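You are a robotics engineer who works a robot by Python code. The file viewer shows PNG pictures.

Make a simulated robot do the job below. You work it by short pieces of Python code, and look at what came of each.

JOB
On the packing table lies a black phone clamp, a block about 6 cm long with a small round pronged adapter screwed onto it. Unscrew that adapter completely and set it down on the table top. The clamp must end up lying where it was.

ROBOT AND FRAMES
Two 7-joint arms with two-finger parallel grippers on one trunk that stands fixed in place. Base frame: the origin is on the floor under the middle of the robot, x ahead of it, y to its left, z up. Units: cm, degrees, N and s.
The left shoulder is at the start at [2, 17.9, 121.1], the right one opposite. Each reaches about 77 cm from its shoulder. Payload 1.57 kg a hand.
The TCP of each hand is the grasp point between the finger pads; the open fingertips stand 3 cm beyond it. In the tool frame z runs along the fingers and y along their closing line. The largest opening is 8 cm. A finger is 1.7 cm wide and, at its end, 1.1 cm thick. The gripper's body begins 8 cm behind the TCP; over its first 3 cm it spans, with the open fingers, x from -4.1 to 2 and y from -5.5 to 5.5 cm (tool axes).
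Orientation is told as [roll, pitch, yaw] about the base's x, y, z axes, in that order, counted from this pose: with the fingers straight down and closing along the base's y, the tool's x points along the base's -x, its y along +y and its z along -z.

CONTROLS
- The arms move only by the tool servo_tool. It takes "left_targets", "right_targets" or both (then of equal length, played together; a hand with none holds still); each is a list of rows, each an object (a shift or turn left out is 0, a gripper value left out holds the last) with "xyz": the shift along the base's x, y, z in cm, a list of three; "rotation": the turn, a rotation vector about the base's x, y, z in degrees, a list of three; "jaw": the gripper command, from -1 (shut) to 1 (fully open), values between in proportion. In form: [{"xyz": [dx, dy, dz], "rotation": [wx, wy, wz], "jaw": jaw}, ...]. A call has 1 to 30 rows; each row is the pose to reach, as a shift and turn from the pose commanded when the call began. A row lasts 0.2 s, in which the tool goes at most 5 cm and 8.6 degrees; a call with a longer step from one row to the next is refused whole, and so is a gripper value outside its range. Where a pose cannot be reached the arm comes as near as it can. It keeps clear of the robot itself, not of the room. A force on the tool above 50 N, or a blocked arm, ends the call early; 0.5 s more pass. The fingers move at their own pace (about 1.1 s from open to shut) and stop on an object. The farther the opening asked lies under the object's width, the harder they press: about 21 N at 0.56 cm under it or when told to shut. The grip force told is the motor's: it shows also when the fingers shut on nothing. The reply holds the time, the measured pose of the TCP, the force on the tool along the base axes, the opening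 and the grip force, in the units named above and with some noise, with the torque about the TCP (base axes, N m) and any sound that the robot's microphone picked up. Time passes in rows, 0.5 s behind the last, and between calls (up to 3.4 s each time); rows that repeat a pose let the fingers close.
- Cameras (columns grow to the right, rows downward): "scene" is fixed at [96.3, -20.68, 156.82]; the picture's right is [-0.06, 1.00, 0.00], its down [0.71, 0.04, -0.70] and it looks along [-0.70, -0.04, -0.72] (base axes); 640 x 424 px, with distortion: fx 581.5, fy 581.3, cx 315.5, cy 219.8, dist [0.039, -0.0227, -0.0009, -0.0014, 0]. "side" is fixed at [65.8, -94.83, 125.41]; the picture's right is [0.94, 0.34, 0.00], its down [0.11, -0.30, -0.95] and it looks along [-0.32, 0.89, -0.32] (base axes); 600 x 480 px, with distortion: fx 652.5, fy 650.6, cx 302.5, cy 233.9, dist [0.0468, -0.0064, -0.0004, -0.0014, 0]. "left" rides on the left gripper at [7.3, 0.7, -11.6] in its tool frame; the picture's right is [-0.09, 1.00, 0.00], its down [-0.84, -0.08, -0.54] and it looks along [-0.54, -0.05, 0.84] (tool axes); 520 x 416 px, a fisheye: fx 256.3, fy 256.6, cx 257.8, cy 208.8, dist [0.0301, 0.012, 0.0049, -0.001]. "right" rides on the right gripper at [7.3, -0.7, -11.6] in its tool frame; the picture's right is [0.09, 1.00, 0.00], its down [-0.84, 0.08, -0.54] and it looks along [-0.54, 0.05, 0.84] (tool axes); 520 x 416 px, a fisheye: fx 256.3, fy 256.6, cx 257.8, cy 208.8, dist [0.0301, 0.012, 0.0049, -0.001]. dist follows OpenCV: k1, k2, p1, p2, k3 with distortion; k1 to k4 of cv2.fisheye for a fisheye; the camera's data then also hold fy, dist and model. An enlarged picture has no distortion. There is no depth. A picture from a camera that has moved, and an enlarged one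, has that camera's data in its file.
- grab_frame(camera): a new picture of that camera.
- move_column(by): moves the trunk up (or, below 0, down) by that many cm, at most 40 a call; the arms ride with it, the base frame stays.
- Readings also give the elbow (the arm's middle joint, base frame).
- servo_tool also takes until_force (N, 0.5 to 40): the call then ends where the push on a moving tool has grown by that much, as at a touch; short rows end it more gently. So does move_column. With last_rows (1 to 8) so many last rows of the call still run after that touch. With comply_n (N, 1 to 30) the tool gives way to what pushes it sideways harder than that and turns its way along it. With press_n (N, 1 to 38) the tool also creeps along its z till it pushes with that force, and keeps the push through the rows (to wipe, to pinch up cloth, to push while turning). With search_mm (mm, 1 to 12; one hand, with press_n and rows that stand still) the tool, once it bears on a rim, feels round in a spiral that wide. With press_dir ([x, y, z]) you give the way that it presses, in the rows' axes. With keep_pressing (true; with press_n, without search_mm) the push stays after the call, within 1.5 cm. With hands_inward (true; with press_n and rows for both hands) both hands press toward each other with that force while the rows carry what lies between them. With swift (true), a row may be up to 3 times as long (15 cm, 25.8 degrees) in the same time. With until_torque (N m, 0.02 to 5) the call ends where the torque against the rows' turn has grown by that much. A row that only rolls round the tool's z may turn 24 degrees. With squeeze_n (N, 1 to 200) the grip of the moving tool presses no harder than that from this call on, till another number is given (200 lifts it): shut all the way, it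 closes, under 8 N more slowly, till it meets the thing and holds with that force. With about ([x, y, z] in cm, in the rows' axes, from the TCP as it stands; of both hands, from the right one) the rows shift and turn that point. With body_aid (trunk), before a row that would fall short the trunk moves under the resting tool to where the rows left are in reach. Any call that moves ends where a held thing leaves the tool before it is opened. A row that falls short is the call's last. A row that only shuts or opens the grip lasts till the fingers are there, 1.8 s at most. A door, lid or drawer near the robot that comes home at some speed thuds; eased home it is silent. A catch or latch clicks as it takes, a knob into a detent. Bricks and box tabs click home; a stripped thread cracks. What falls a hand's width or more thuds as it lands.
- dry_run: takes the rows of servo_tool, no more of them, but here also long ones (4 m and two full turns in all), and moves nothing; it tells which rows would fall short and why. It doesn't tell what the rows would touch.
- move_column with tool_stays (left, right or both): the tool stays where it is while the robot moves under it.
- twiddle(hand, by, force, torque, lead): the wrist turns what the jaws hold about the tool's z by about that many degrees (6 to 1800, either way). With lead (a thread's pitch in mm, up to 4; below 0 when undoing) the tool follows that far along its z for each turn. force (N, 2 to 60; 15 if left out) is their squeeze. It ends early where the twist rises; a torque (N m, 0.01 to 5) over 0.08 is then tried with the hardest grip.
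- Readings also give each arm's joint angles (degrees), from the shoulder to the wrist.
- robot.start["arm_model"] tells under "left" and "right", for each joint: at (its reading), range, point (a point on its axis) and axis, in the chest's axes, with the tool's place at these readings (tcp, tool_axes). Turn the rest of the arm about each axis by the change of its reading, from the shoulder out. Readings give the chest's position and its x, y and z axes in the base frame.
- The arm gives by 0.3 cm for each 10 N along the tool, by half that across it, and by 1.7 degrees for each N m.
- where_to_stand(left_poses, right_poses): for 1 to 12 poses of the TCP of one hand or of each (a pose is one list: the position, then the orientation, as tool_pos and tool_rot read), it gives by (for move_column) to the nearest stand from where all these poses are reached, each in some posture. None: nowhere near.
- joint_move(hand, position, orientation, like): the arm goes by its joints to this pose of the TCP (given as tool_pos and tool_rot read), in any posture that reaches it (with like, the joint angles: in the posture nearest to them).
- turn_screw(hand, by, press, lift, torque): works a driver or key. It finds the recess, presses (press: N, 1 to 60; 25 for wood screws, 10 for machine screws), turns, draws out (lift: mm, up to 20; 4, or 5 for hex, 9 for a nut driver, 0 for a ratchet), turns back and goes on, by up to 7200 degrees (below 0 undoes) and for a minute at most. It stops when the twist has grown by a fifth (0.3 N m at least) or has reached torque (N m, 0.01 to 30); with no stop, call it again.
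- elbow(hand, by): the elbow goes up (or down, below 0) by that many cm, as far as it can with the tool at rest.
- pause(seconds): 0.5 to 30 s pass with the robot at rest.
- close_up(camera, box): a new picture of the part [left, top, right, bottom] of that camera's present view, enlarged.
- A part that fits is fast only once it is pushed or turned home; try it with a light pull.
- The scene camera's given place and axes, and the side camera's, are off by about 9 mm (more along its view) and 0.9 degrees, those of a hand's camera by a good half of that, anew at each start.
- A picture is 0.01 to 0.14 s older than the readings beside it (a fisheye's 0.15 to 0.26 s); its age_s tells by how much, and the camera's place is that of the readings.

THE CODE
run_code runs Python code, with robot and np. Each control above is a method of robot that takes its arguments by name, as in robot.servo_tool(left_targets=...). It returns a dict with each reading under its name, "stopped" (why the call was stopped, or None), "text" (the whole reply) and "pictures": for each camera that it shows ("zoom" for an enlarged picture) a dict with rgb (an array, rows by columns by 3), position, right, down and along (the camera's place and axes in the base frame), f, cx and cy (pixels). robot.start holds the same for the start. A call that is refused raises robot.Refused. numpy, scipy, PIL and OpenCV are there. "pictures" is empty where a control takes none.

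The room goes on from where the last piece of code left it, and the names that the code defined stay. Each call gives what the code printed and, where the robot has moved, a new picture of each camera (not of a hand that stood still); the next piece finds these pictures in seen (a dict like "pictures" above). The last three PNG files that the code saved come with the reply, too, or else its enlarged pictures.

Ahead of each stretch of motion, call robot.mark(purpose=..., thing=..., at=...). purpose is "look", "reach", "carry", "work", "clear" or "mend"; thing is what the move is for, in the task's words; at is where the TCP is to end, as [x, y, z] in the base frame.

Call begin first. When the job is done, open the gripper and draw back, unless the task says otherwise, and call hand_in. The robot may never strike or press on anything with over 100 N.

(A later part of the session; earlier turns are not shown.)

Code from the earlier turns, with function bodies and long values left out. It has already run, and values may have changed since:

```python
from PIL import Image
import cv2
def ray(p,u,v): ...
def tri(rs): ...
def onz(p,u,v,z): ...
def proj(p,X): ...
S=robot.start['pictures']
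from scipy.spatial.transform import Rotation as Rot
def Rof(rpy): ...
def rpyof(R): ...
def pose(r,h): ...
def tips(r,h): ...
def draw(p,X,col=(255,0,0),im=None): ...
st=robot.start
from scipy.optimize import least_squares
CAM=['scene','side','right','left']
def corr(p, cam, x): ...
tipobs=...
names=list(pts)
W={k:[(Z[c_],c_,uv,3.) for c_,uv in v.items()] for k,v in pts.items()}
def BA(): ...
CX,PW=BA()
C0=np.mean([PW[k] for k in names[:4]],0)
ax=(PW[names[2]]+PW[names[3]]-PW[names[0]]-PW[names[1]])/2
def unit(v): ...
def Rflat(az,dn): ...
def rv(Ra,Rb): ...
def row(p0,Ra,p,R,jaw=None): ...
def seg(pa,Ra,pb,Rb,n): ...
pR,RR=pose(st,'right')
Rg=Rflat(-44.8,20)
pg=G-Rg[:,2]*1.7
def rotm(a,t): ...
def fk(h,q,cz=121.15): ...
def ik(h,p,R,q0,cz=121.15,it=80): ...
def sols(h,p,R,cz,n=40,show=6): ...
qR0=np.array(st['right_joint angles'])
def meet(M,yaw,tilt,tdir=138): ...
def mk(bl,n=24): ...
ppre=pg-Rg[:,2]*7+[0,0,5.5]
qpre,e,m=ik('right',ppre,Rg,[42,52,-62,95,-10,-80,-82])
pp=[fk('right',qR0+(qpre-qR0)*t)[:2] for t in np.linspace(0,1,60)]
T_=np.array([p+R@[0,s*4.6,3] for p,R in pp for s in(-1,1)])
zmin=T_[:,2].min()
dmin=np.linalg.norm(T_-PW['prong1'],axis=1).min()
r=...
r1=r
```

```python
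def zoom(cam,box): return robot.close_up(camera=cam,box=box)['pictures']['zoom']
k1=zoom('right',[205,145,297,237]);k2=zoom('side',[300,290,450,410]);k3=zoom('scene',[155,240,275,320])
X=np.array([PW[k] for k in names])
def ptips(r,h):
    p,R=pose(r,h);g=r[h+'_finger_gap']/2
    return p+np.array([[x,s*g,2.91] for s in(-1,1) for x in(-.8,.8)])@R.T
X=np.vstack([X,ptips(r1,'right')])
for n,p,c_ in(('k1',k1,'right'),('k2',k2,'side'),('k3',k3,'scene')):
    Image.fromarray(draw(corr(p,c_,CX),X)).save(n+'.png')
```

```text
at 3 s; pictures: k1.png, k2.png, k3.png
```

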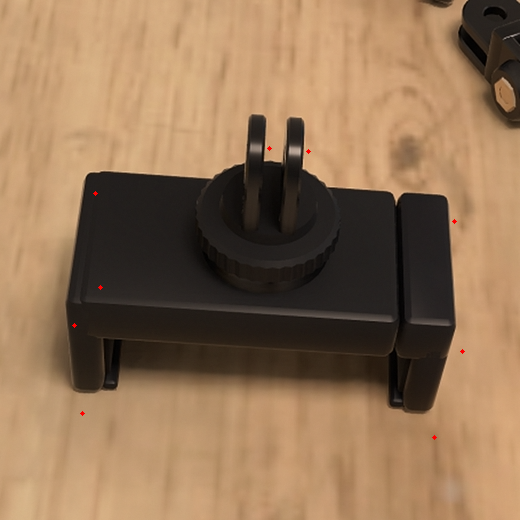

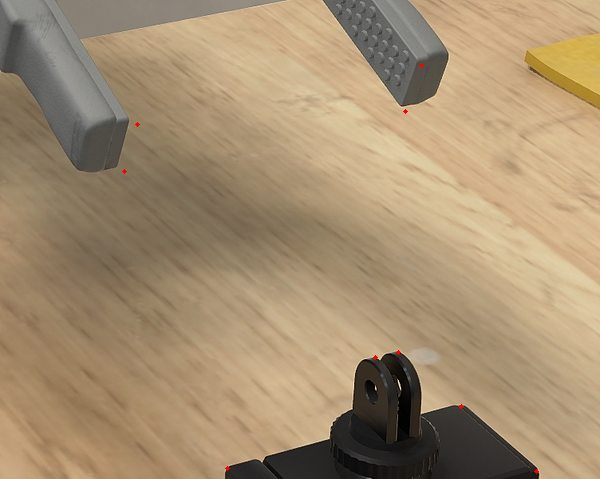

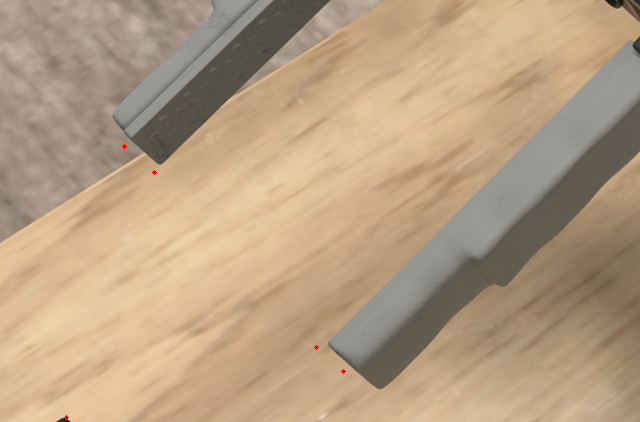

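```python
tipobs+=[(k2,'side',r1,'right',1,1,(129,119)),(k2,'side',r1,'right',-1,1,(117,166)),(k2,'side',r1,'right',1,-1,(419,59)),(k2,'side',r1,'right',-1,-1,(403,105)),
(k3,'scene',r1,'right',1,1,(131,138)),(k3,'scene',r1,'right',-1,1,(161,164)),(k3,'scene',r1,'right',1,-1,(329,344))]
for k,uv in zip(names,[(445,197),(454,324),(88,174),(68,301),(296,121),(257,117),None,(429,410),(74,389)]):
    if uv: W[k].append((k1,'right',uv,3.))
CX,PW=BA()
rr=robot.grab_frame(camera='right');print(rr['text'],rr.keys())
print(k1['position'],k1['along'],seen['right']['position'],seen['right']['along'])
P,R=pose(r1,'right');print(P+R@[7.3,-.7,-11.6], R@[-.54,.05,.84])
P,R=pose(st,'right');print(R.T@(S['right']['position']-P),R.T@S['right']['along'])
```

```text
[[-0.4  -0.18  0.26 -0.88  0.15  0.23]
 [ 0.52 -0.01  0.12  0.34  0.08 -0.32]
 [ 0.   -0.57 -0.17 -0.47  0.3   0.37]
 [-0.69 -0.31  0.54 -0.    0.28 -0.51]] [0.8  2.78] rms 0.7990244948524045 max 2.29384797420217
A(ribbed, +x side) [ 55.31 -45.51  90.86] [0.06 0.05 0.06]
B(ribbed, -x side) [ 53.16 -43.42  90.88] [0.06 0.05 0.06]
C(far,+x) [ 59.92 -40.87  90.76] [0.06 0.05 0.06]
D(far,-x) [ 57.76 -38.72  90.79] [0.06 0.05 0.06]
prong1 [ 56.29 -42.31  93.88] [0.05 0.05 0.05]
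prong2 [ 56.74 -41.88  93.87] [0.05 0.05 0.05]
footC [ 59.85 -40.87  88.16] [0.07 0.08 0.08]
footB [ 53.22 -43.47  88.16] [0.06 0.06 0.07]
footD [ 57.73 -38.72  88.26] [0.07 0.06 0.09]
corner [ 27.57 -29.23  88.09] [0.14 0.14 0.19]
cloth [ 55.26 -13.    88.84] [0.1  0.09 0.13]
taken dict_keys(['stopped', 'text', 'taken', 'pictures'])
[ 45.14 -29.9  109.03] [ 0.39 -0.46 -0.8 ] [ 45.14 -29.9  109.03] [ 0.39 -0.46 -0.8 ]
[ 45.14 -29.84 109.16] [ 0.39 -0.46 -0.8 ]
[  7.19  -0.72 -11.6 ] [-0.54  0.05  0.84]
at 3 s; pictures: none, as the robot has not moved
```

```python
C0=np.mean([PW[k] for k in names[:4]],0); ax=(PW[names[2]]+PW[names[3]]-PW[names[0]]-PW[names[1]])/2
az=np.degrees(np.arctan2(ax[1],ax[0]))-90
Rg=Rflat(az,20);G=np.array([C0[0],C0[1],89.9]);pg=G-Rg[:,2]*1.55;print(az,pg)
def bez(P,n,ease=True):
    P=[np.array(p,float) for p in P];o=[]
    for s in np.arange(1,n+1)/n:
        t=0.35*s+0.65*(3*s*s-2*s**3) if ease else s
        Q=P
        while len(Q)>1:Q=[a_+(b_-a_)*t for a_,b_ in zip(Q,Q[1:])]
        o.append((t,Q[0]))
    return o
def slerp(Ra,Rb,t): return Rot.from_rotvec(rv(Ra,Rb)*t,degrees=True).as_matrix()@Ra
p0,Ra=pose(r1,'right')
rows=[row(p0,Ra,p,slerp(Ra,Rg,t)) for t,p in bez([p0,pg-Rg[:,2]*4+[0,0,.8],pg],12)]
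dr=robot.dry_run(right_targets=rows)['text'];print(dr)
if 'every row' in dr:
    robot.mark(purpose="reach",thing="phone clamp",at=[float(v) for v in pg])
    r2=robot.servo_tool(right_targets=rows,until_force=5);print(r2['text'])
    m1=zoom('right',[165,110,355,300]);m2=zoom('side',[310,350,460,470]);m3=zoom('scene',[120,290,255,380])
```

```text
-44.55925381453606 [ 55.5  -41.11  90.43]
every row is in reach
t: 8.0
left_tool_pos: [39.99, -1.61, 119.98]
left_tool_rot: [0.0, 0.0, 0.0]
left_force: [1.0, 0.0, 0.1]
left_ft_torque: [0.0, 0.0, -0.01]
left_finger_gap: 8.0
left_grip_force: 0.2
left_joint angles: [103.8, 10.5, -69.3, 78.1, -80.5, 115.1, -107.7]
left_elbow: [29.87, 20.57, 129.42]
right_tool_pos: [55.52, -41.19, 90.34]
right_tool_rot: [-0.8, 70.1, 134.5]
right_force: [0.3, 0.3, -0.1]
right_ft_torque: [-0.02, 0.01, 0.01]
right_finger_gap: 7.98
right_grip_force: 0.0
right_joint angles: [41.8, 46.2, -61.7, 78.6, -13.5, -69.1, -80.8]
right_elbow: [17.62, -37.24, 106.02]
right joints allow a turn about the tool's z of: [330.0, -130.0]
trunk travel left (down, up): [-26.5, 30.5]
chest position: [-0.08, 0.04, 121.2]
chest axes: [[1.0, 0.0, 0.0], [0.0, 1.0, 0.0], [0.0, 0.0, 1.0]]
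at 8 s; pictures: scene, right, side, 031_zoom.png, 032_zoom.png, 033_zoom.png
```

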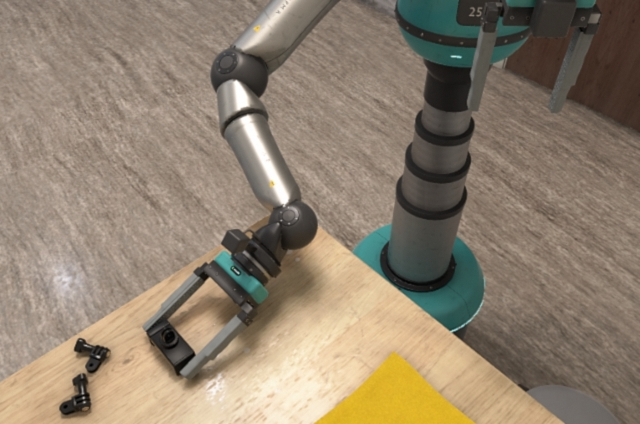

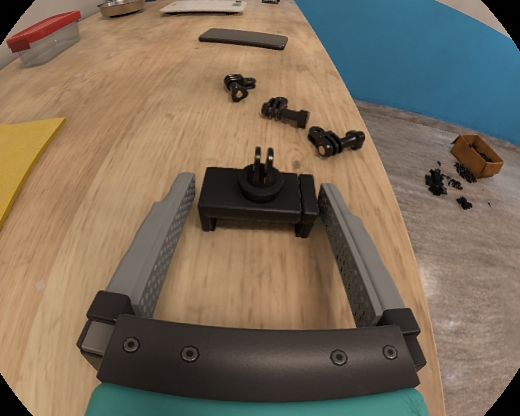

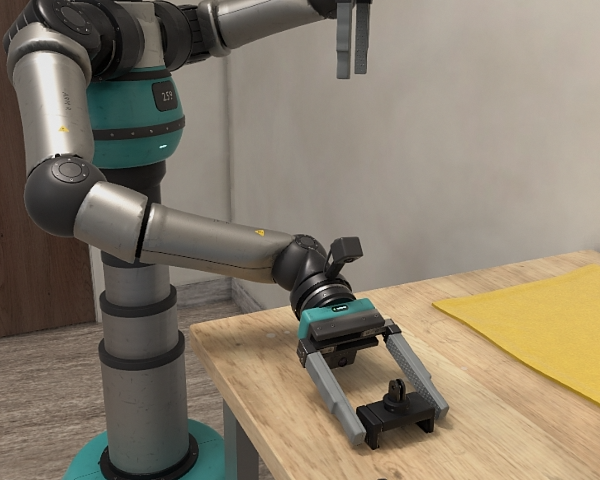

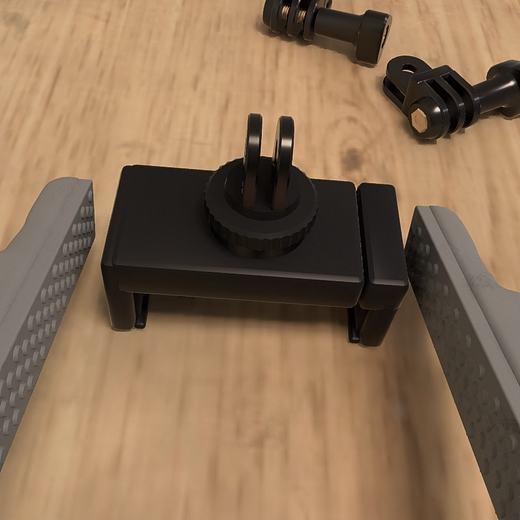

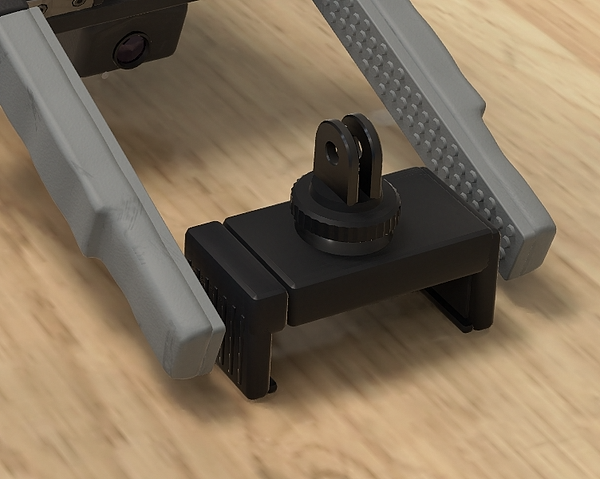

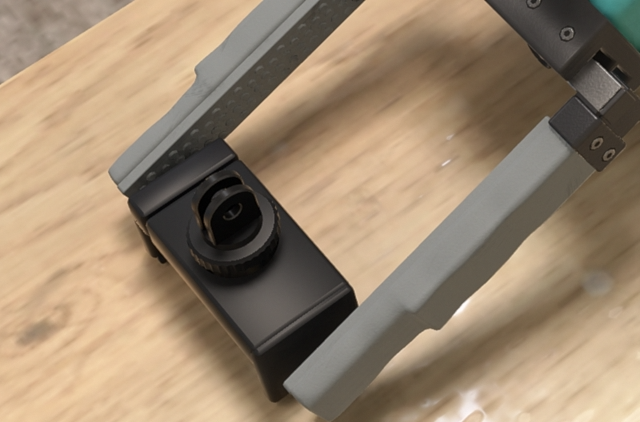

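```python
r3=robot.servo_tool(right_targets=[{'jaw':-1}]);print(r3['text'])
n1=zoom('right',[165,110,355,300]);n2=zoom('side',[310,350,460,470]);n3=zoom('scene',[120,290,255,380])
pG,RG=pose(r3,'right')
M=np.array([45,-21.5,96.]);pm,Rm,T=meet(M,50,20)
pathR=[(p,slerp(RG,Rm,np.clip((t-.08)/.92,0,1)**1.2)) for t,p in bez([pG,pG+[0,0,7],pm+[3,-6,1],pm],24)]
pL,RL=pose(r3,'left')
ly=135;Rl=T@Rof([0,0,ly]);plpre=M+T[:,2]*(0.9+3+3+3.5)
pathL=[(p,slerp(RL,Rl,t)) for t,p in bez([pL,plpre+T[:,2]*10,plpre],24)]
print(plpre)
for q in pathR[::3]:print(q[0],(q[0]+q[1]@[-4.1,0,-10]),(q[0]+q[1]@[0,0,-21]))
print(robot.dry_run(right_targets=[row(pG,RG,*q) for q in pathR],left_targets=[row(pL,RL,*q) for q in pathL])['text'])
```

```text
t: 9.1
left_tool_pos: [39.99, -1.62, 119.98]
left_tool_rot: [0.0, 0.0, 0.0]
left_force: [-0.5, 0.2, 0.0]
left_mean force: [0.02, -0.25, -0.23]
left_ft_torque: [0.0, -0.01, -0.03]
left_finger_gap: 8.0
left_grip_force: 0.0
left_joint angles: [103.8, 10.5, -69.3, 78.1, -80.5, 115.1, -107.7]
left_elbow: [29.87, 20.57, 129.42]
right_tool_pos: [55.52, -41.21, 90.35]
right_tool_rot: [-0.8, 70.1, 134.5]
right_force: [-0.2, -0.5, 0.5]
right_mean force: [0.01, 0.04, 0.03]
right_ft_torque: [-0.02, 0.02, 0.01]
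right_finger_gap: 6.71
right_grip_force: 21.2
right_joint angles: [41.8, 46.2, -61.7, 78.6, -13.5, -69.1, -80.9]
right_elbow: [17.62, -37.24, 106.02]
right joints allow a turn about the tool's z of: [330.0, -130.0]
trunk travel left (down, up): [-26.5, 30.5]
chest position: [-0.08, 0.04, 121.2]
chest axes: [[1.0, 0.0, 0.0], [0.0, 1.0, 0.0], [0.0, 0.0, 1.0]]
[ 42.36 -19.12 105.77]
[ 55.51 -41.2   90.72] [ 47.84 -33.59  90.27] [ 41.46 -27.32  97.87]
[ 55.23 -40.77  92.35] [ 47.47 -33.26  91.85] [ 41.   -27.03  99.4 ]
[ 54.21 -39.21  94.19] [ 45.81 -32.46  93.32] [ 38.69 -26.59 100.56]
[ 52.28 -36.24  95.64] [ 43.09 -30.71  94.27] [ 35.08 -25.47 101.07]
[ 49.73 -32.23  96.45] [ 39.84 -28.3   94.56] [ 30.92 -24.   100.86]
[ 47.15 -28.06  96.67] [ 36.82 -25.92  94.32] [ 27.14 -22.75 100.15]
[ 45.11 -24.6   96.53] [ 34.65 -24.16  93.86] [ 24.44 -22.15  99.3 ]
[ 43.87 -22.35  96.28] [ 33.48 -23.23  93.43] [ 23.   -22.17  98.62]
every row is in reach
at 9 s; pictures: scene, right, side, 036_zoom.png, 037_zoom.png, 038_zoom.png
```

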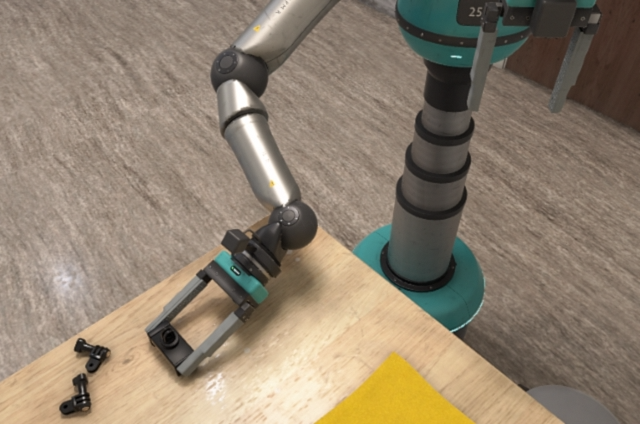

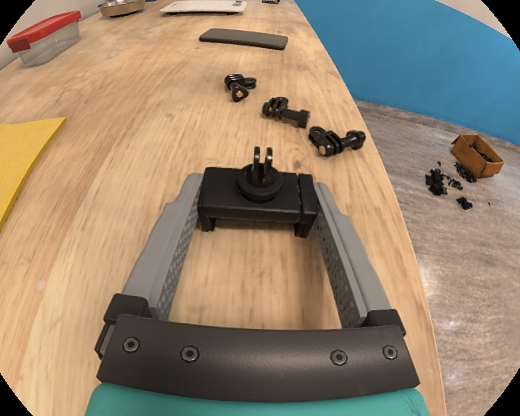

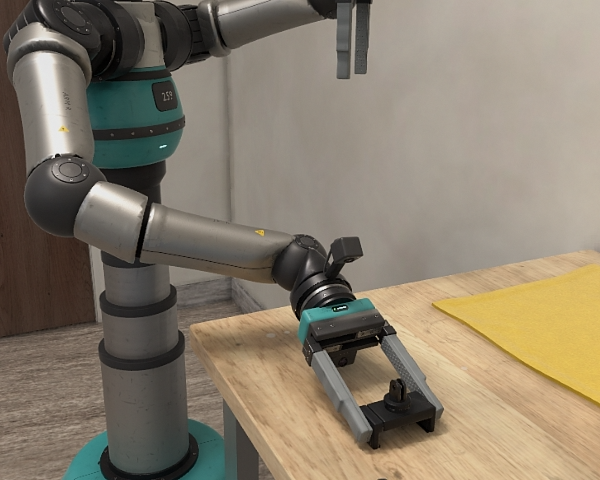

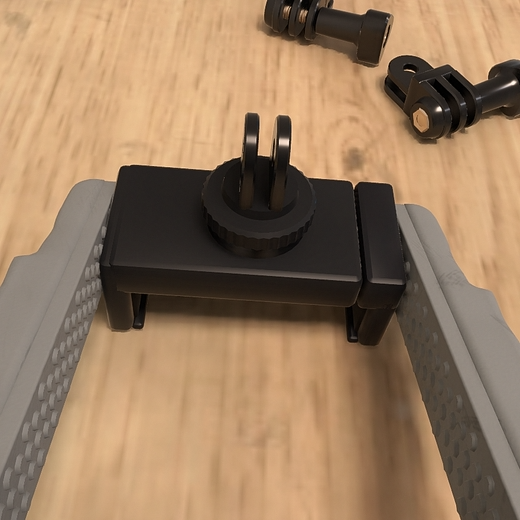

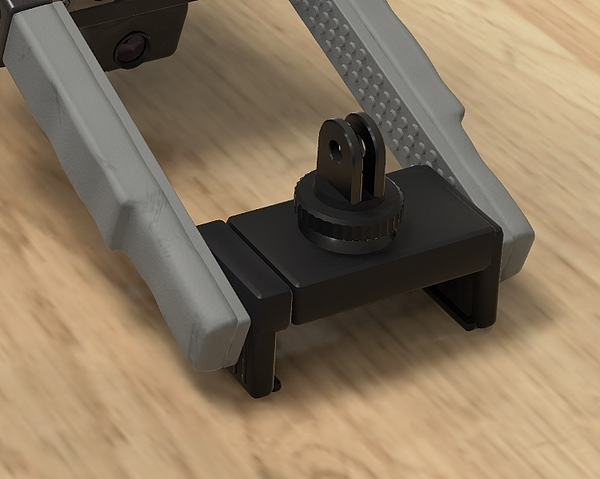

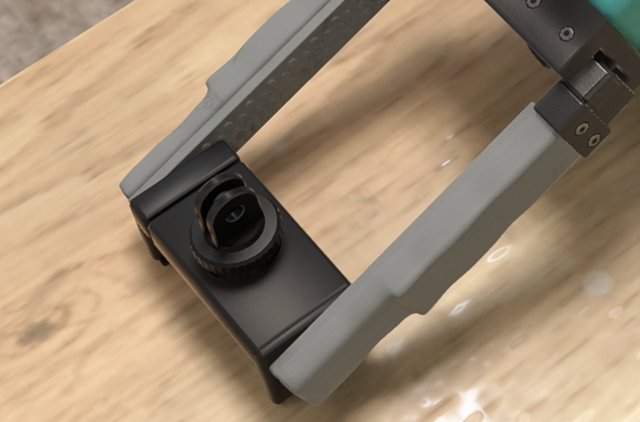

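```python
def circ(c,r,Rm_=np.eye(3),n=36):
    t=np.linspace(0,2*np.pi,n,endpoint=False);return np.array(c)+(np.c_[np.cos(t),np.sin(t),0*t]*r)@Rm_.T
def bright(p,g=0.55):
    q=dict(p);q['rgb']=(255*(p['rgb']/255.)**g).astype(np.uint8);return q
def crop(p,X,half,out=520):
    u,v=proj(p,X)[0];h=half*p['f']/((X-p['position'])@p['along']);s=out/(2*h)
    A=np.array([[s,0,out/2-s*u],[0,s,out/2-s*v]]);q=dict(p)
    q['rgb']=cv2.warpAffine(p['rgb'],A,(out,out),flags=cv2.INTER_CUBIC);q['f']=p['f']*s;q['cx']=s*p['cx']+A[0,2];q['cy']=s*p['cy']+A[1,2];return q
def dots(p,X,col=(255,0,0),im=None):
    im=p['rgb'].copy() if im is None else im
    for u,v in proj(p,X): cv2.circle(im,(int(round(u)),int(round(v))),1,col,-1)
    return im
A0=np.r_[(PW['prong1'][:2]+PW['prong2'][:2])/2+[.05,.05],90.83]
X=np.vstack([circ(A0,1.0),circ(A0+[0,0,.45],1.25),circ(A0+[0,0,.95],1.25),A0+[0,0,3.05]])
Image.fromarray(np.hstack([dots(crop(bright(corr(p,c_,CX)),A0+[0,0,1.3],2.4),X) for p,c_ in((n1,'right'),(n2,'side'),(n3,'scene'))])).save('d.png');print(A0)
```

```text
[ 56.56 -42.05  90.83]
at 9 s; pictures: d.png
```

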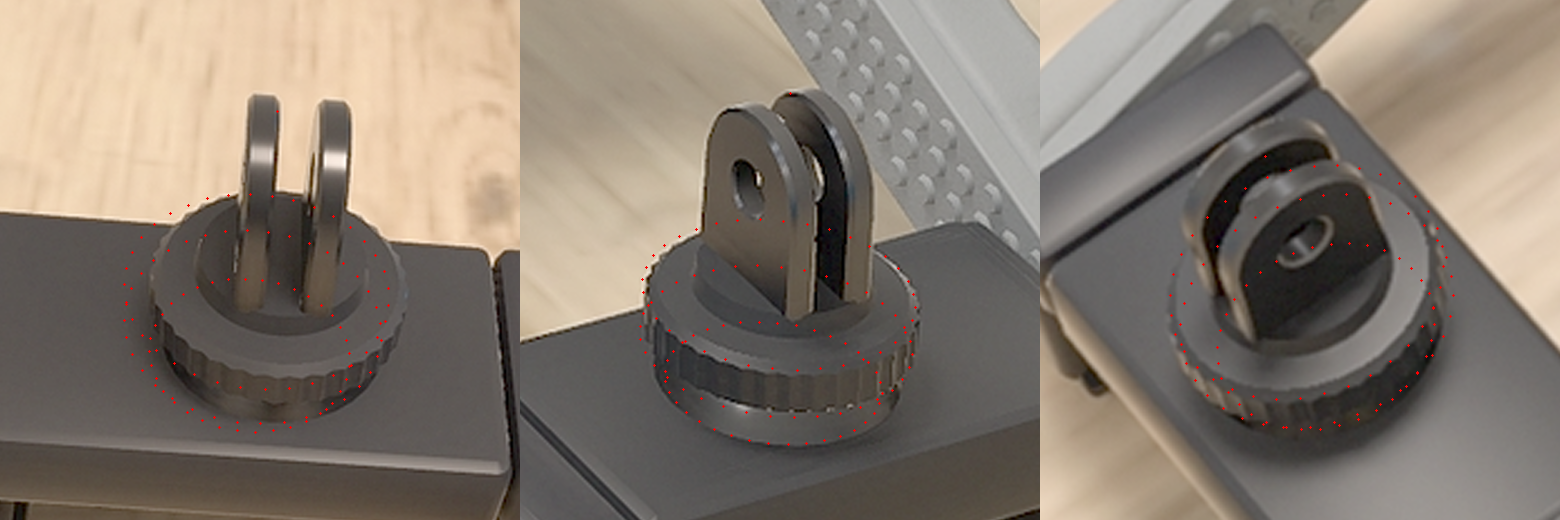

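```python
A_tool=RG.T@(A0-pG);Q_tool=RG.T  # adapter base and clamp axes in the right tool frame
Am=pm+Rm@A_tool;axm=Rm@Q_tool[:,2];print(Am,axm,T[:,2])
def Rleft(axis,yaw):
    w=np.cross([0,0,1],axis);Tt=Rot.from_rotvec(unit(w)*np.arcsin(np.linalg.norm(w))).as_matrix();return Tt@Rof([0,0,yaw])
Rl=Rleft(axm,138);plpre=Am+axm*(3+3+1.5)
pathL=[(p,slerp(RL,Rl,t),1+(-0.08-1)*min(1,t*1.5)) for t,p in bez([pL,plpre+axm*13,plpre],24)]
print(min(np.linalg.norm((l[0]+l[1]@[0,s*2,3])-(q[0]+q[1]@(A_tool+Q_tool[:,2]*3))) for l,q in zip(pathL,pathR) for s in(-1,1)))
rowsR=[row(pG,RG,*q) for q in pathR];rowsL=[row(pL,RL,*q) for q in pathL]
dr=robot.dry_run(right_targets=rowsR+rowsR[-1:]*3,left_targets=rowsL+[row(pL,RL,Am+axm*3.1,Rleft(axm,y)) for y in (138,183,228)])['text'];print(dr)
if 'every row' in dr:
    robot.mark(purpose="carry",thing="phone clamp",at=[float(v) for v in pm])
    r4=robot.servo_tool(right_targets=rowsR,left_targets=rowsL);print(r4['text'])
```

```text
[ 44.61 -21.15  96.88] [-0.25  0.23  0.94] [-0.25  0.23  0.94]
2.499999999999993
left hand would fall short: row 26, 27 (row 26: joint 2 at its end (1 is at the shoulder); short by 0.2 cm and 167.0 degrees; another posture of the arm reaches the last pose; with body_aid the robot looks for a place from which the rows are in reach)
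at 9 s; pictures: scene, side
```

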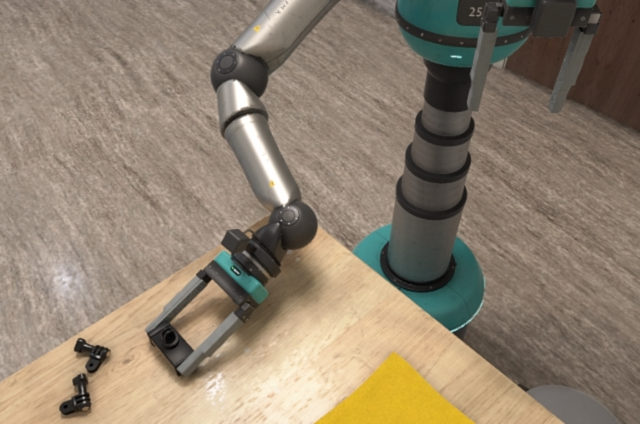

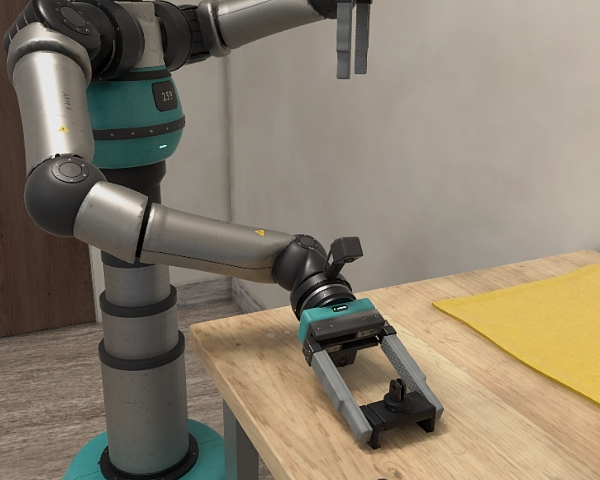

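```python
ex=[row(pL,RL,Am+axm*3.1,Rleft(axm,y)) for y in (138,183,228)]
for e_ in ex:
    w=np.array(e_['rotation'])
    if w[2]<0: e_['rotation']=[float(v) for v in w-360*unit(w)]
dr=robot.dry_run(right_targets=rowsR+rowsR[-1:]*3,left_targets=rowsL+ex)['text'];print(dr)
if 'every row' in dr:
    robot.mark(purpose="carry",thing="phone clamp",at=[float(v) for v in pm])
    r4=robot.servo_tool(right_targets=rowsR,left_targets=rowsL);print(r4['text'])
```

```text
every row is in reach
t: 14.4
left_tool_pos: [42.88, -19.49, 103.96]
left_tool_rot: [0.5, 20.3, 138.2]
left_force: [0.2, -0.5, -0.5]
left_ft_torque: [-0.03, 0.01, 0.02]
left_finger_gap: 3.77
left_grip_force: 0.0
left_joint angles: [106.4, -8.4, -105.7, 74.1, -82.1, 61.6, 40.8]
left_elbow: [29.62, 10.91, 128.44]
right_tool_pos: [43.28, -21.36, 96.25]
right_tool_rot: [68.2, 74.2, -108.7]
right_force: [-0.9, -0.7, -1.4]
right_ft_torque: [0.02, 0.0, 0.02]
right_finger_gap: 6.71
right_grip_force: 21.0
right_joint angles: [30.0, 66.4, -76.2, 125.3, -48.3, -61.4, -85.9]
right_elbow: [9.54, -43.68, 108.92]
left joints allow a turn about the tool's z of: [210.0, -130.0]
right joints allow a turn about the tool's z of: [360.0, -90.0]
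trunk travel left (down, up): [-26.5, 30.5]
chest position: [0.09, 0.03, 121.1]
chest axes: [[1.0, 0.0, -0.0001], [0.0, 1.0, 0.0001], [0.0001, -0.0001, 1.0]]
at 14 s; pictures: scene, right, left, side
```

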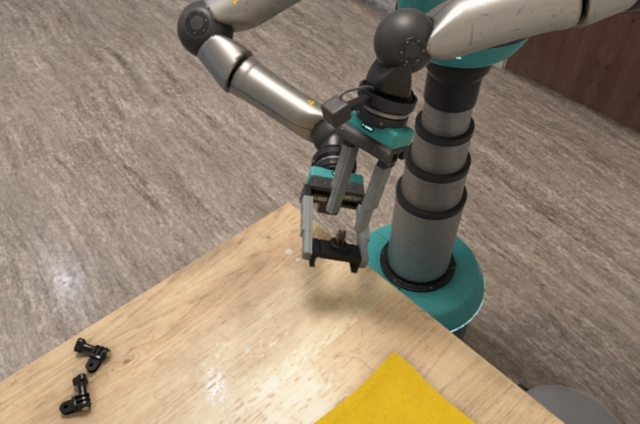

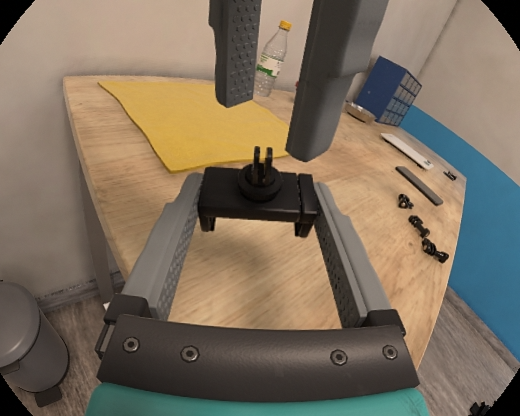

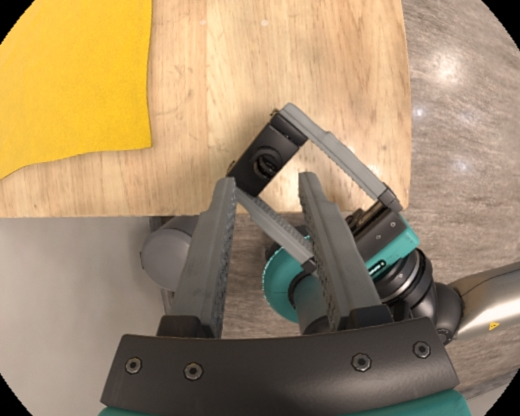

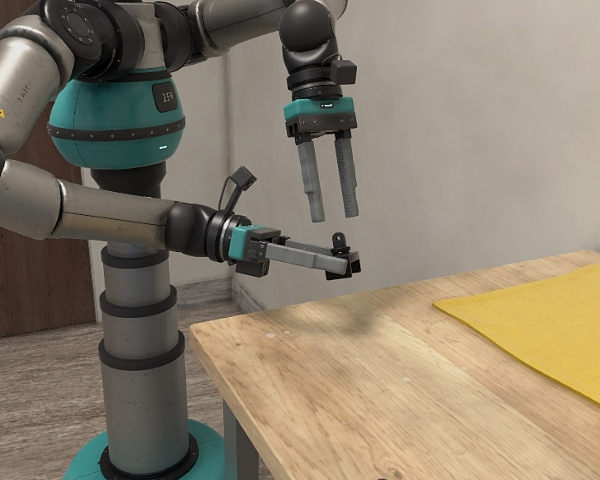

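```python
def lookat(X,half=4.5,cams=CAM):
    o={}
    for c_ in cams:
        p=robot.grab_frame(camera=c_)['pictures'][c_];q=corr(p,c_,CX);u,v=proj(q,X)[0]
        h=half*p['f']/np.linalg.norm(X-q['position']);H,Wd=p['rgb'].shape[:2]
        h=max(h,H/12);hw=h*Wd/H if c_ in('scene','side') else h
        o[c_]=zoom(c_,[int(max(0,u-hw)),int(max(0,v-h)),int(min(Wd,u+hw)),int(min(H,v+h))])
    return o
def ptips(r,h,zs=(2.8,)):
    p,R=pose(r,h);g=r[h+'_finger_gap']/2
    return p+np.array([[x,s*g,z] for s in(-1,1) for x in(-.8,.8) for z in zs])@R.T
def adapter(r):
    p,R=pose(r,'right');return p+R@A_tool,R@Q_tool
def amodel(A,Q,up=0): 
    z=Q[:,2];A=A+z*up
    return np.vstack([circ(A,1.03,Q),circ(A+z*.45,1.2,Q),circ(A+z*.9,1.2,Q),A+z*3.05])
A,Q=adapter(r4);ctr=A+Q[:,2]*2.8
V4=lookat(ctr,4.6)
Vc={c_:crop(bright(corr(p,c_,CX)),ctr,4.4,700) for c_,p in V4.items()}
corn=np.array([PW[k]+[.05,.05,0]-A0 for k in names[:4]])
ims=[dots(p,ptips(r4,'left',(2.8,2.3,1.8,1.3,.8)),(0,0,255),dots(p,np.vstack([amodel(A,Q),A+corn@Q.T]))) for p in Vc.values()]
Image.fromarray(np.hstack(ims[:2])).save('e1.png');Image.fromarray(np.hstack(ims[2:])).save('e2.png')
```

```text
at 14 s; pictures: e1.png, e2.png
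```

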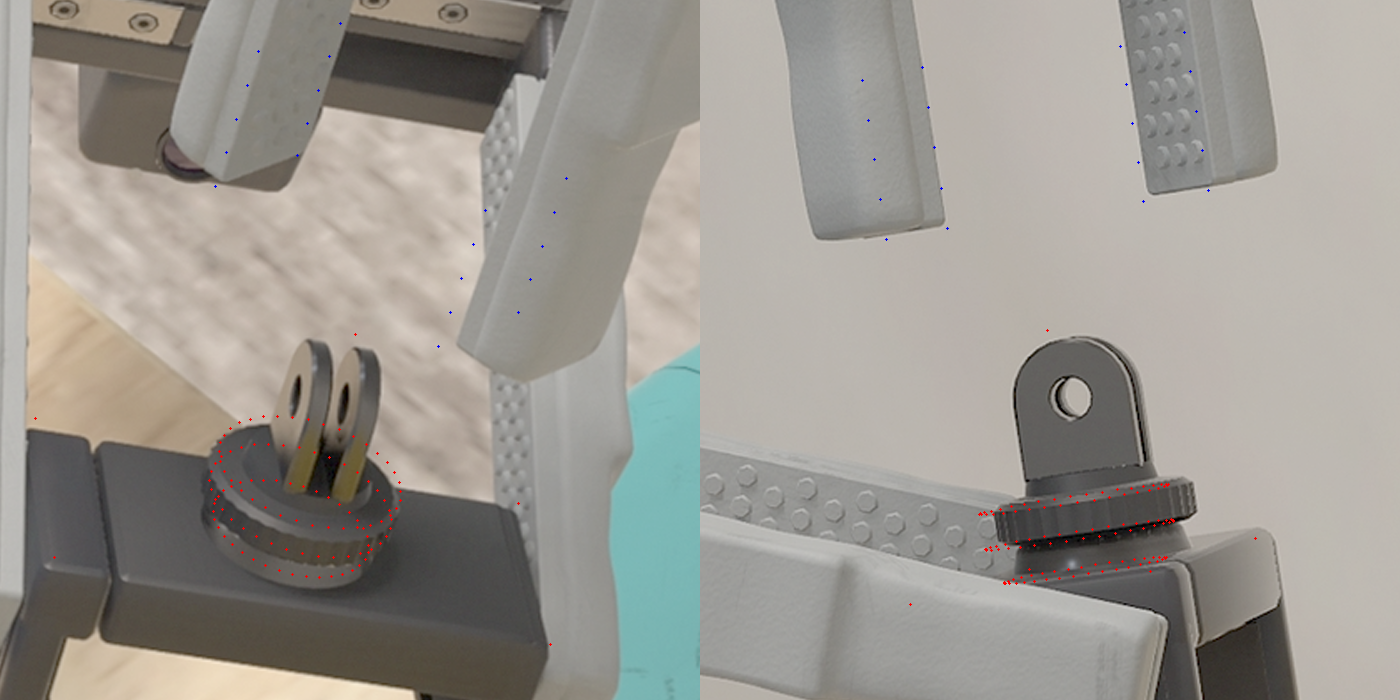

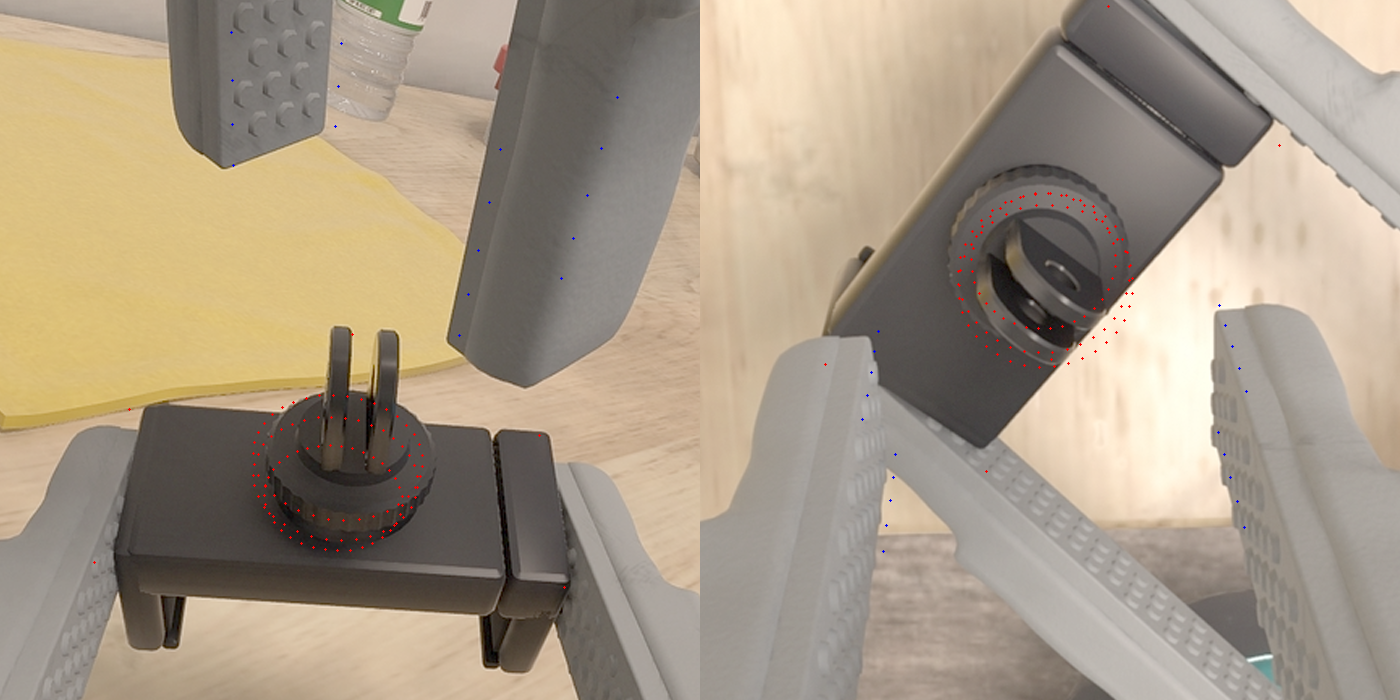

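```python
e1=unit(ax*[1,1,0]);B0=np.c_[e1,np.cross([0,0,1],e1),[0,0,1]]  # clamp axes at the start
Lh,Wh=3.28,1.51
mod={'A':[-Lh,-Wh,0],'B':[-Lh,Wh,0],'C':[Lh,-Wh,-.08],'D':[Lh,Wh,-.08],'p1':[-.31,0,3.02],'p2':[.31,0,3.02],'fB':[-3.25,1.45,-2.68],'fD':[3.25,1.5,-2.65]}
oc=[('scene','A',(43,570)),('scene','D',(516,510)),('scene','C',(548,648)),('scene','p1',(314,343)),('scene','p2',(364,351)),
('side','A',(467,620)),('side','C',(574,533)),('side','p1',(368,339)),('side','p2',(377,336)),
('right','C',(147,407)),('right','D',(118,553)),('right','A',(548,434)),('right','B',(567,581)),('right','p1',(386,340)),('right','p2',(342,336)),('right','fB',(528,670)),('right','fD',(131,645)),
('left','B',(570,122)),('left','C',(132,335)),('left','D',(285,446))]
of=[('scene',1,1,(221,181)),('scene',-1,1,(299,153)),('scene',1,-1,(457,346)),('side',1,1,(245,224)),('side',-1,-1,(449,194)),('side',1,-1,(513,186)),
('right',-1,-1,(224,167)),('right',1,-1,(324,129)),('right',-1,1,(447,342)),('left',1,-1,(169,337)),('left',1,1,(516,311)),('left',-1,1,(513,441))]
pl4,Rl4=pose(r4,'left')
def res(x):
    r=list(x[:24]/np.array([.2,.2,.2,.3,.3,.3]*4));Qc=Rot.from_rotvec(x[27:30],degrees=True).as_matrix()@Q@B0
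    cs={c_:corr(Vc[c_],c_,x) for c_ in CAM}
    for c_,k,uv in oc:r+=list((proj(cs[c_],A+x[24:27]+Qc@mod[k])[0]-uv)/4)
    for c_,sx,sy,uv in of:r+=list((proj(cs[c_],pl4+Rl4@[sx*x[30],sy*x[31],2.8])[0]-uv)/3)
    return np.array(r)
s=least_squares(res,np.r_[np.zeros(30),.8,1.9]);print(s.x[:24].reshape(4,6),s.x[24:],s.fun[24:].round(1))
A4=A+s.x[24:27];Q4=Rot.from_rotvec(s.x[27:30],degrees=True).as_matrix()@Q@B0;CX2=s.x[:24]
print('base in left tool',Rl4.T@(A4-pl4),'disc',Rl4.T@(A4+Q4[:,2]*.68-pl4),'axis deg',np.degrees(Rl4.T@Q4[:,2]))
ims=[dots(corr(p,c_,CX2),pl4+np.array([[sx*s.x[30],sy*s.x[31],z] for sx in(-1,1) for sy in(-1,1) for z in np.arange(-1.2,3,.5)]+[[0,0,z] for z in np.arange(3,8,.25)])@Rl4.T,(0,0,255),dots(corr(p,c_,CX2),np.vstack([amodel(A4,Q4),A4+np.array(list(mod.values()))@Q4.T]))) for c_,p in Vc.items()]
Image.fromarray(np.hstack(ims[:2])).save('e1.png');Image.fromarray(np.hstack(ims[2:])).save('e2.png')
```

```text
[[-0.03 -0.   -0.09 -0.03 -0.1   0.33]
 [ 0.01 -0.22  0.16 -0.18 -0.03  0.08]
 [ 0.16 -0.01 -0.27 -0.25 -0.34  0.37]
 [ 0.1  -0.11 -0.27 -0.27 -0.17 -0.17]] [ 0.29 -0.28 -0.02  1.63  1.18 -0.29  0.81  1.95] [-0.7  2.1 -0.8 -0.2 -1.2  0.7  0.3  0.9 -0.3  0.6  0.3 -6.1 -0.5  2.4
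 -1.1  0.9 -0.6  0.6  0.1 -0.1 -0.3 -0.3 -1.1  1.2 -0.4  0.8  2.2 -0.9
  1.4 -1.1 -2.5  1.   0.2  0.6  0.8  0.5 -1.9  1.6 -0.7  0.9  0.7 -0.6
  2.1 -1.5 -0.9 -1.   0.1  0.8  0.5  1.   0.8 -0.  -0.7  0.6 -0.3 -0.1
  0.8 -0.7  0.3 -0.3  0.   0.1  0.7 -1.6]
base in left tool [-0.06 -0.    7.45] disc [-0.04  0.01  6.77] axis deg [  1.98   0.64 -57.26]
at 14 s; pictures: e1.png, e2.png
```

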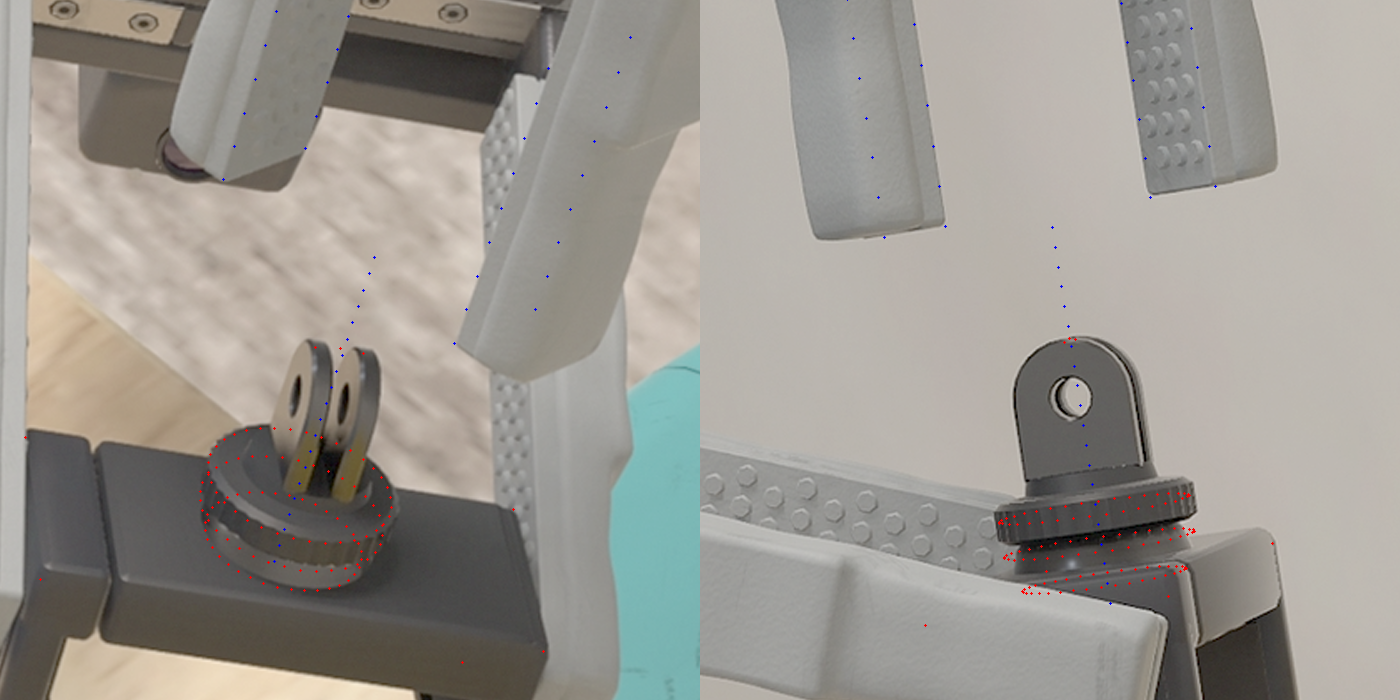

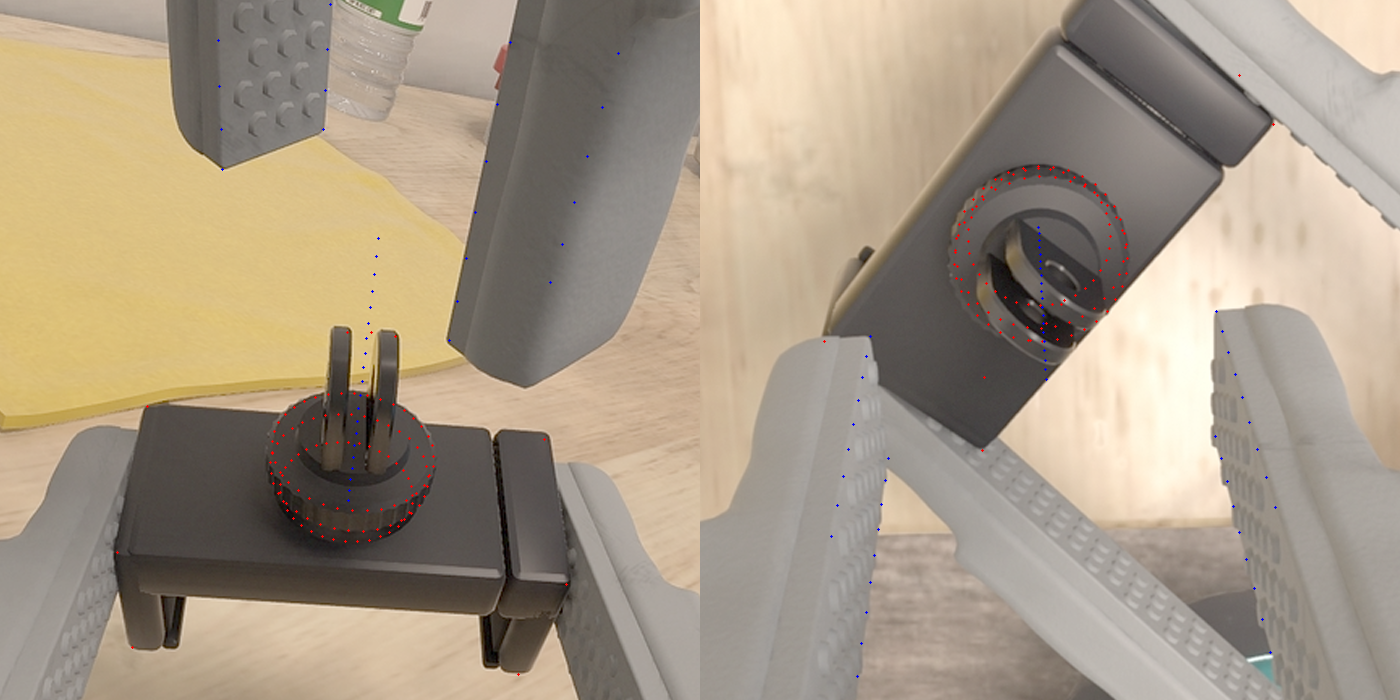

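```python
oc[5]=('side','A',(463,567))
s=least_squares(res,np.r_[np.zeros(30),.8,1.9]);print(s.x[:24].reshape(4,6),s.x[24:],s.fun[24:].round(1))
A4=A+s.x[24:27];Q4=Rot.from_rotvec(s.x[27:30],degrees=True).as_matrix()@Q@B0;CX2=s.x[:24]
print('base in left tool',Rl4.T@(A4-pl4),'disc',Rl4.T@(A4+Q4[:,2]*.68-pl4),'axis deg',np.degrees(Rl4.T@Q4[:,2]))
ims=[dots(corr(p,c_,CX2),pl4+np.array([[sx*s.x[30],sy*s.x[31],z] for sx in(-1,1) for sy in(-1,1) for z in np.arange(-1.2,3,.5)]+[[0,0,z] for z in np.arange(3,8,.25)])@Rl4.T,(0,0,255),dots(corr(p,c_,CX2),np.vstack([amodel(A4,Q4),A4+np.array(list(mod.values()))@Q4.T]))) for c_,p in Vc.items()]
Image.fromarray(np.hstack(ims[:2])).save('e1.png');Image.fromarray(np.hstack(ims[2:])).save('e2.png')
```

```text
[[-0.   -0.04  0.   -0.03 -0.1   0.58]
 [ 0.02  0.03 -0.13 -0.02 -0.05  0.12]
 [ 0.14 -0.   -0.19 -0.01 -0.11 -0.07]
 [ 0.1  -0.07 -0.26 -0.13 -0.16 -0.14]] [ 0.31 -0.29  0.06  0.21 -0.35 -0.13  0.8   1.95] [-0.3  0.3 -1.7  1.1 -1.4  1.   1.3 -0.2  0.7 -0.3  1.4  1.9 -0.2  1.3
 -1.8 -1.3 -1.3 -1.2 -0.1 -0.3 -0.6  0.3 -0.3 -0.2  0.2  0.4  1.3 -1.1
  0.3 -1.1 -1.4  0.2  0.8  0.6  1.   0.3 -2.   1.5 -0.6  0.1  0.3  0.1
  1.6 -0.9 -1.  -0.6  0.3 -0.1  0.5  0.3  0.6 -0.7 -0.8  0.6 -0.3  0.3
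  0.8  0.1  0.3 -0.  -0.1  0.3  0.7 -1.5]
base in left tool [-0.01 -0.    7.38] disc [-0.01  0.01  6.7 ] axis deg [ -0.11   0.66 -57.29]
at 14 s; pictures: e1.png, e2.png
```

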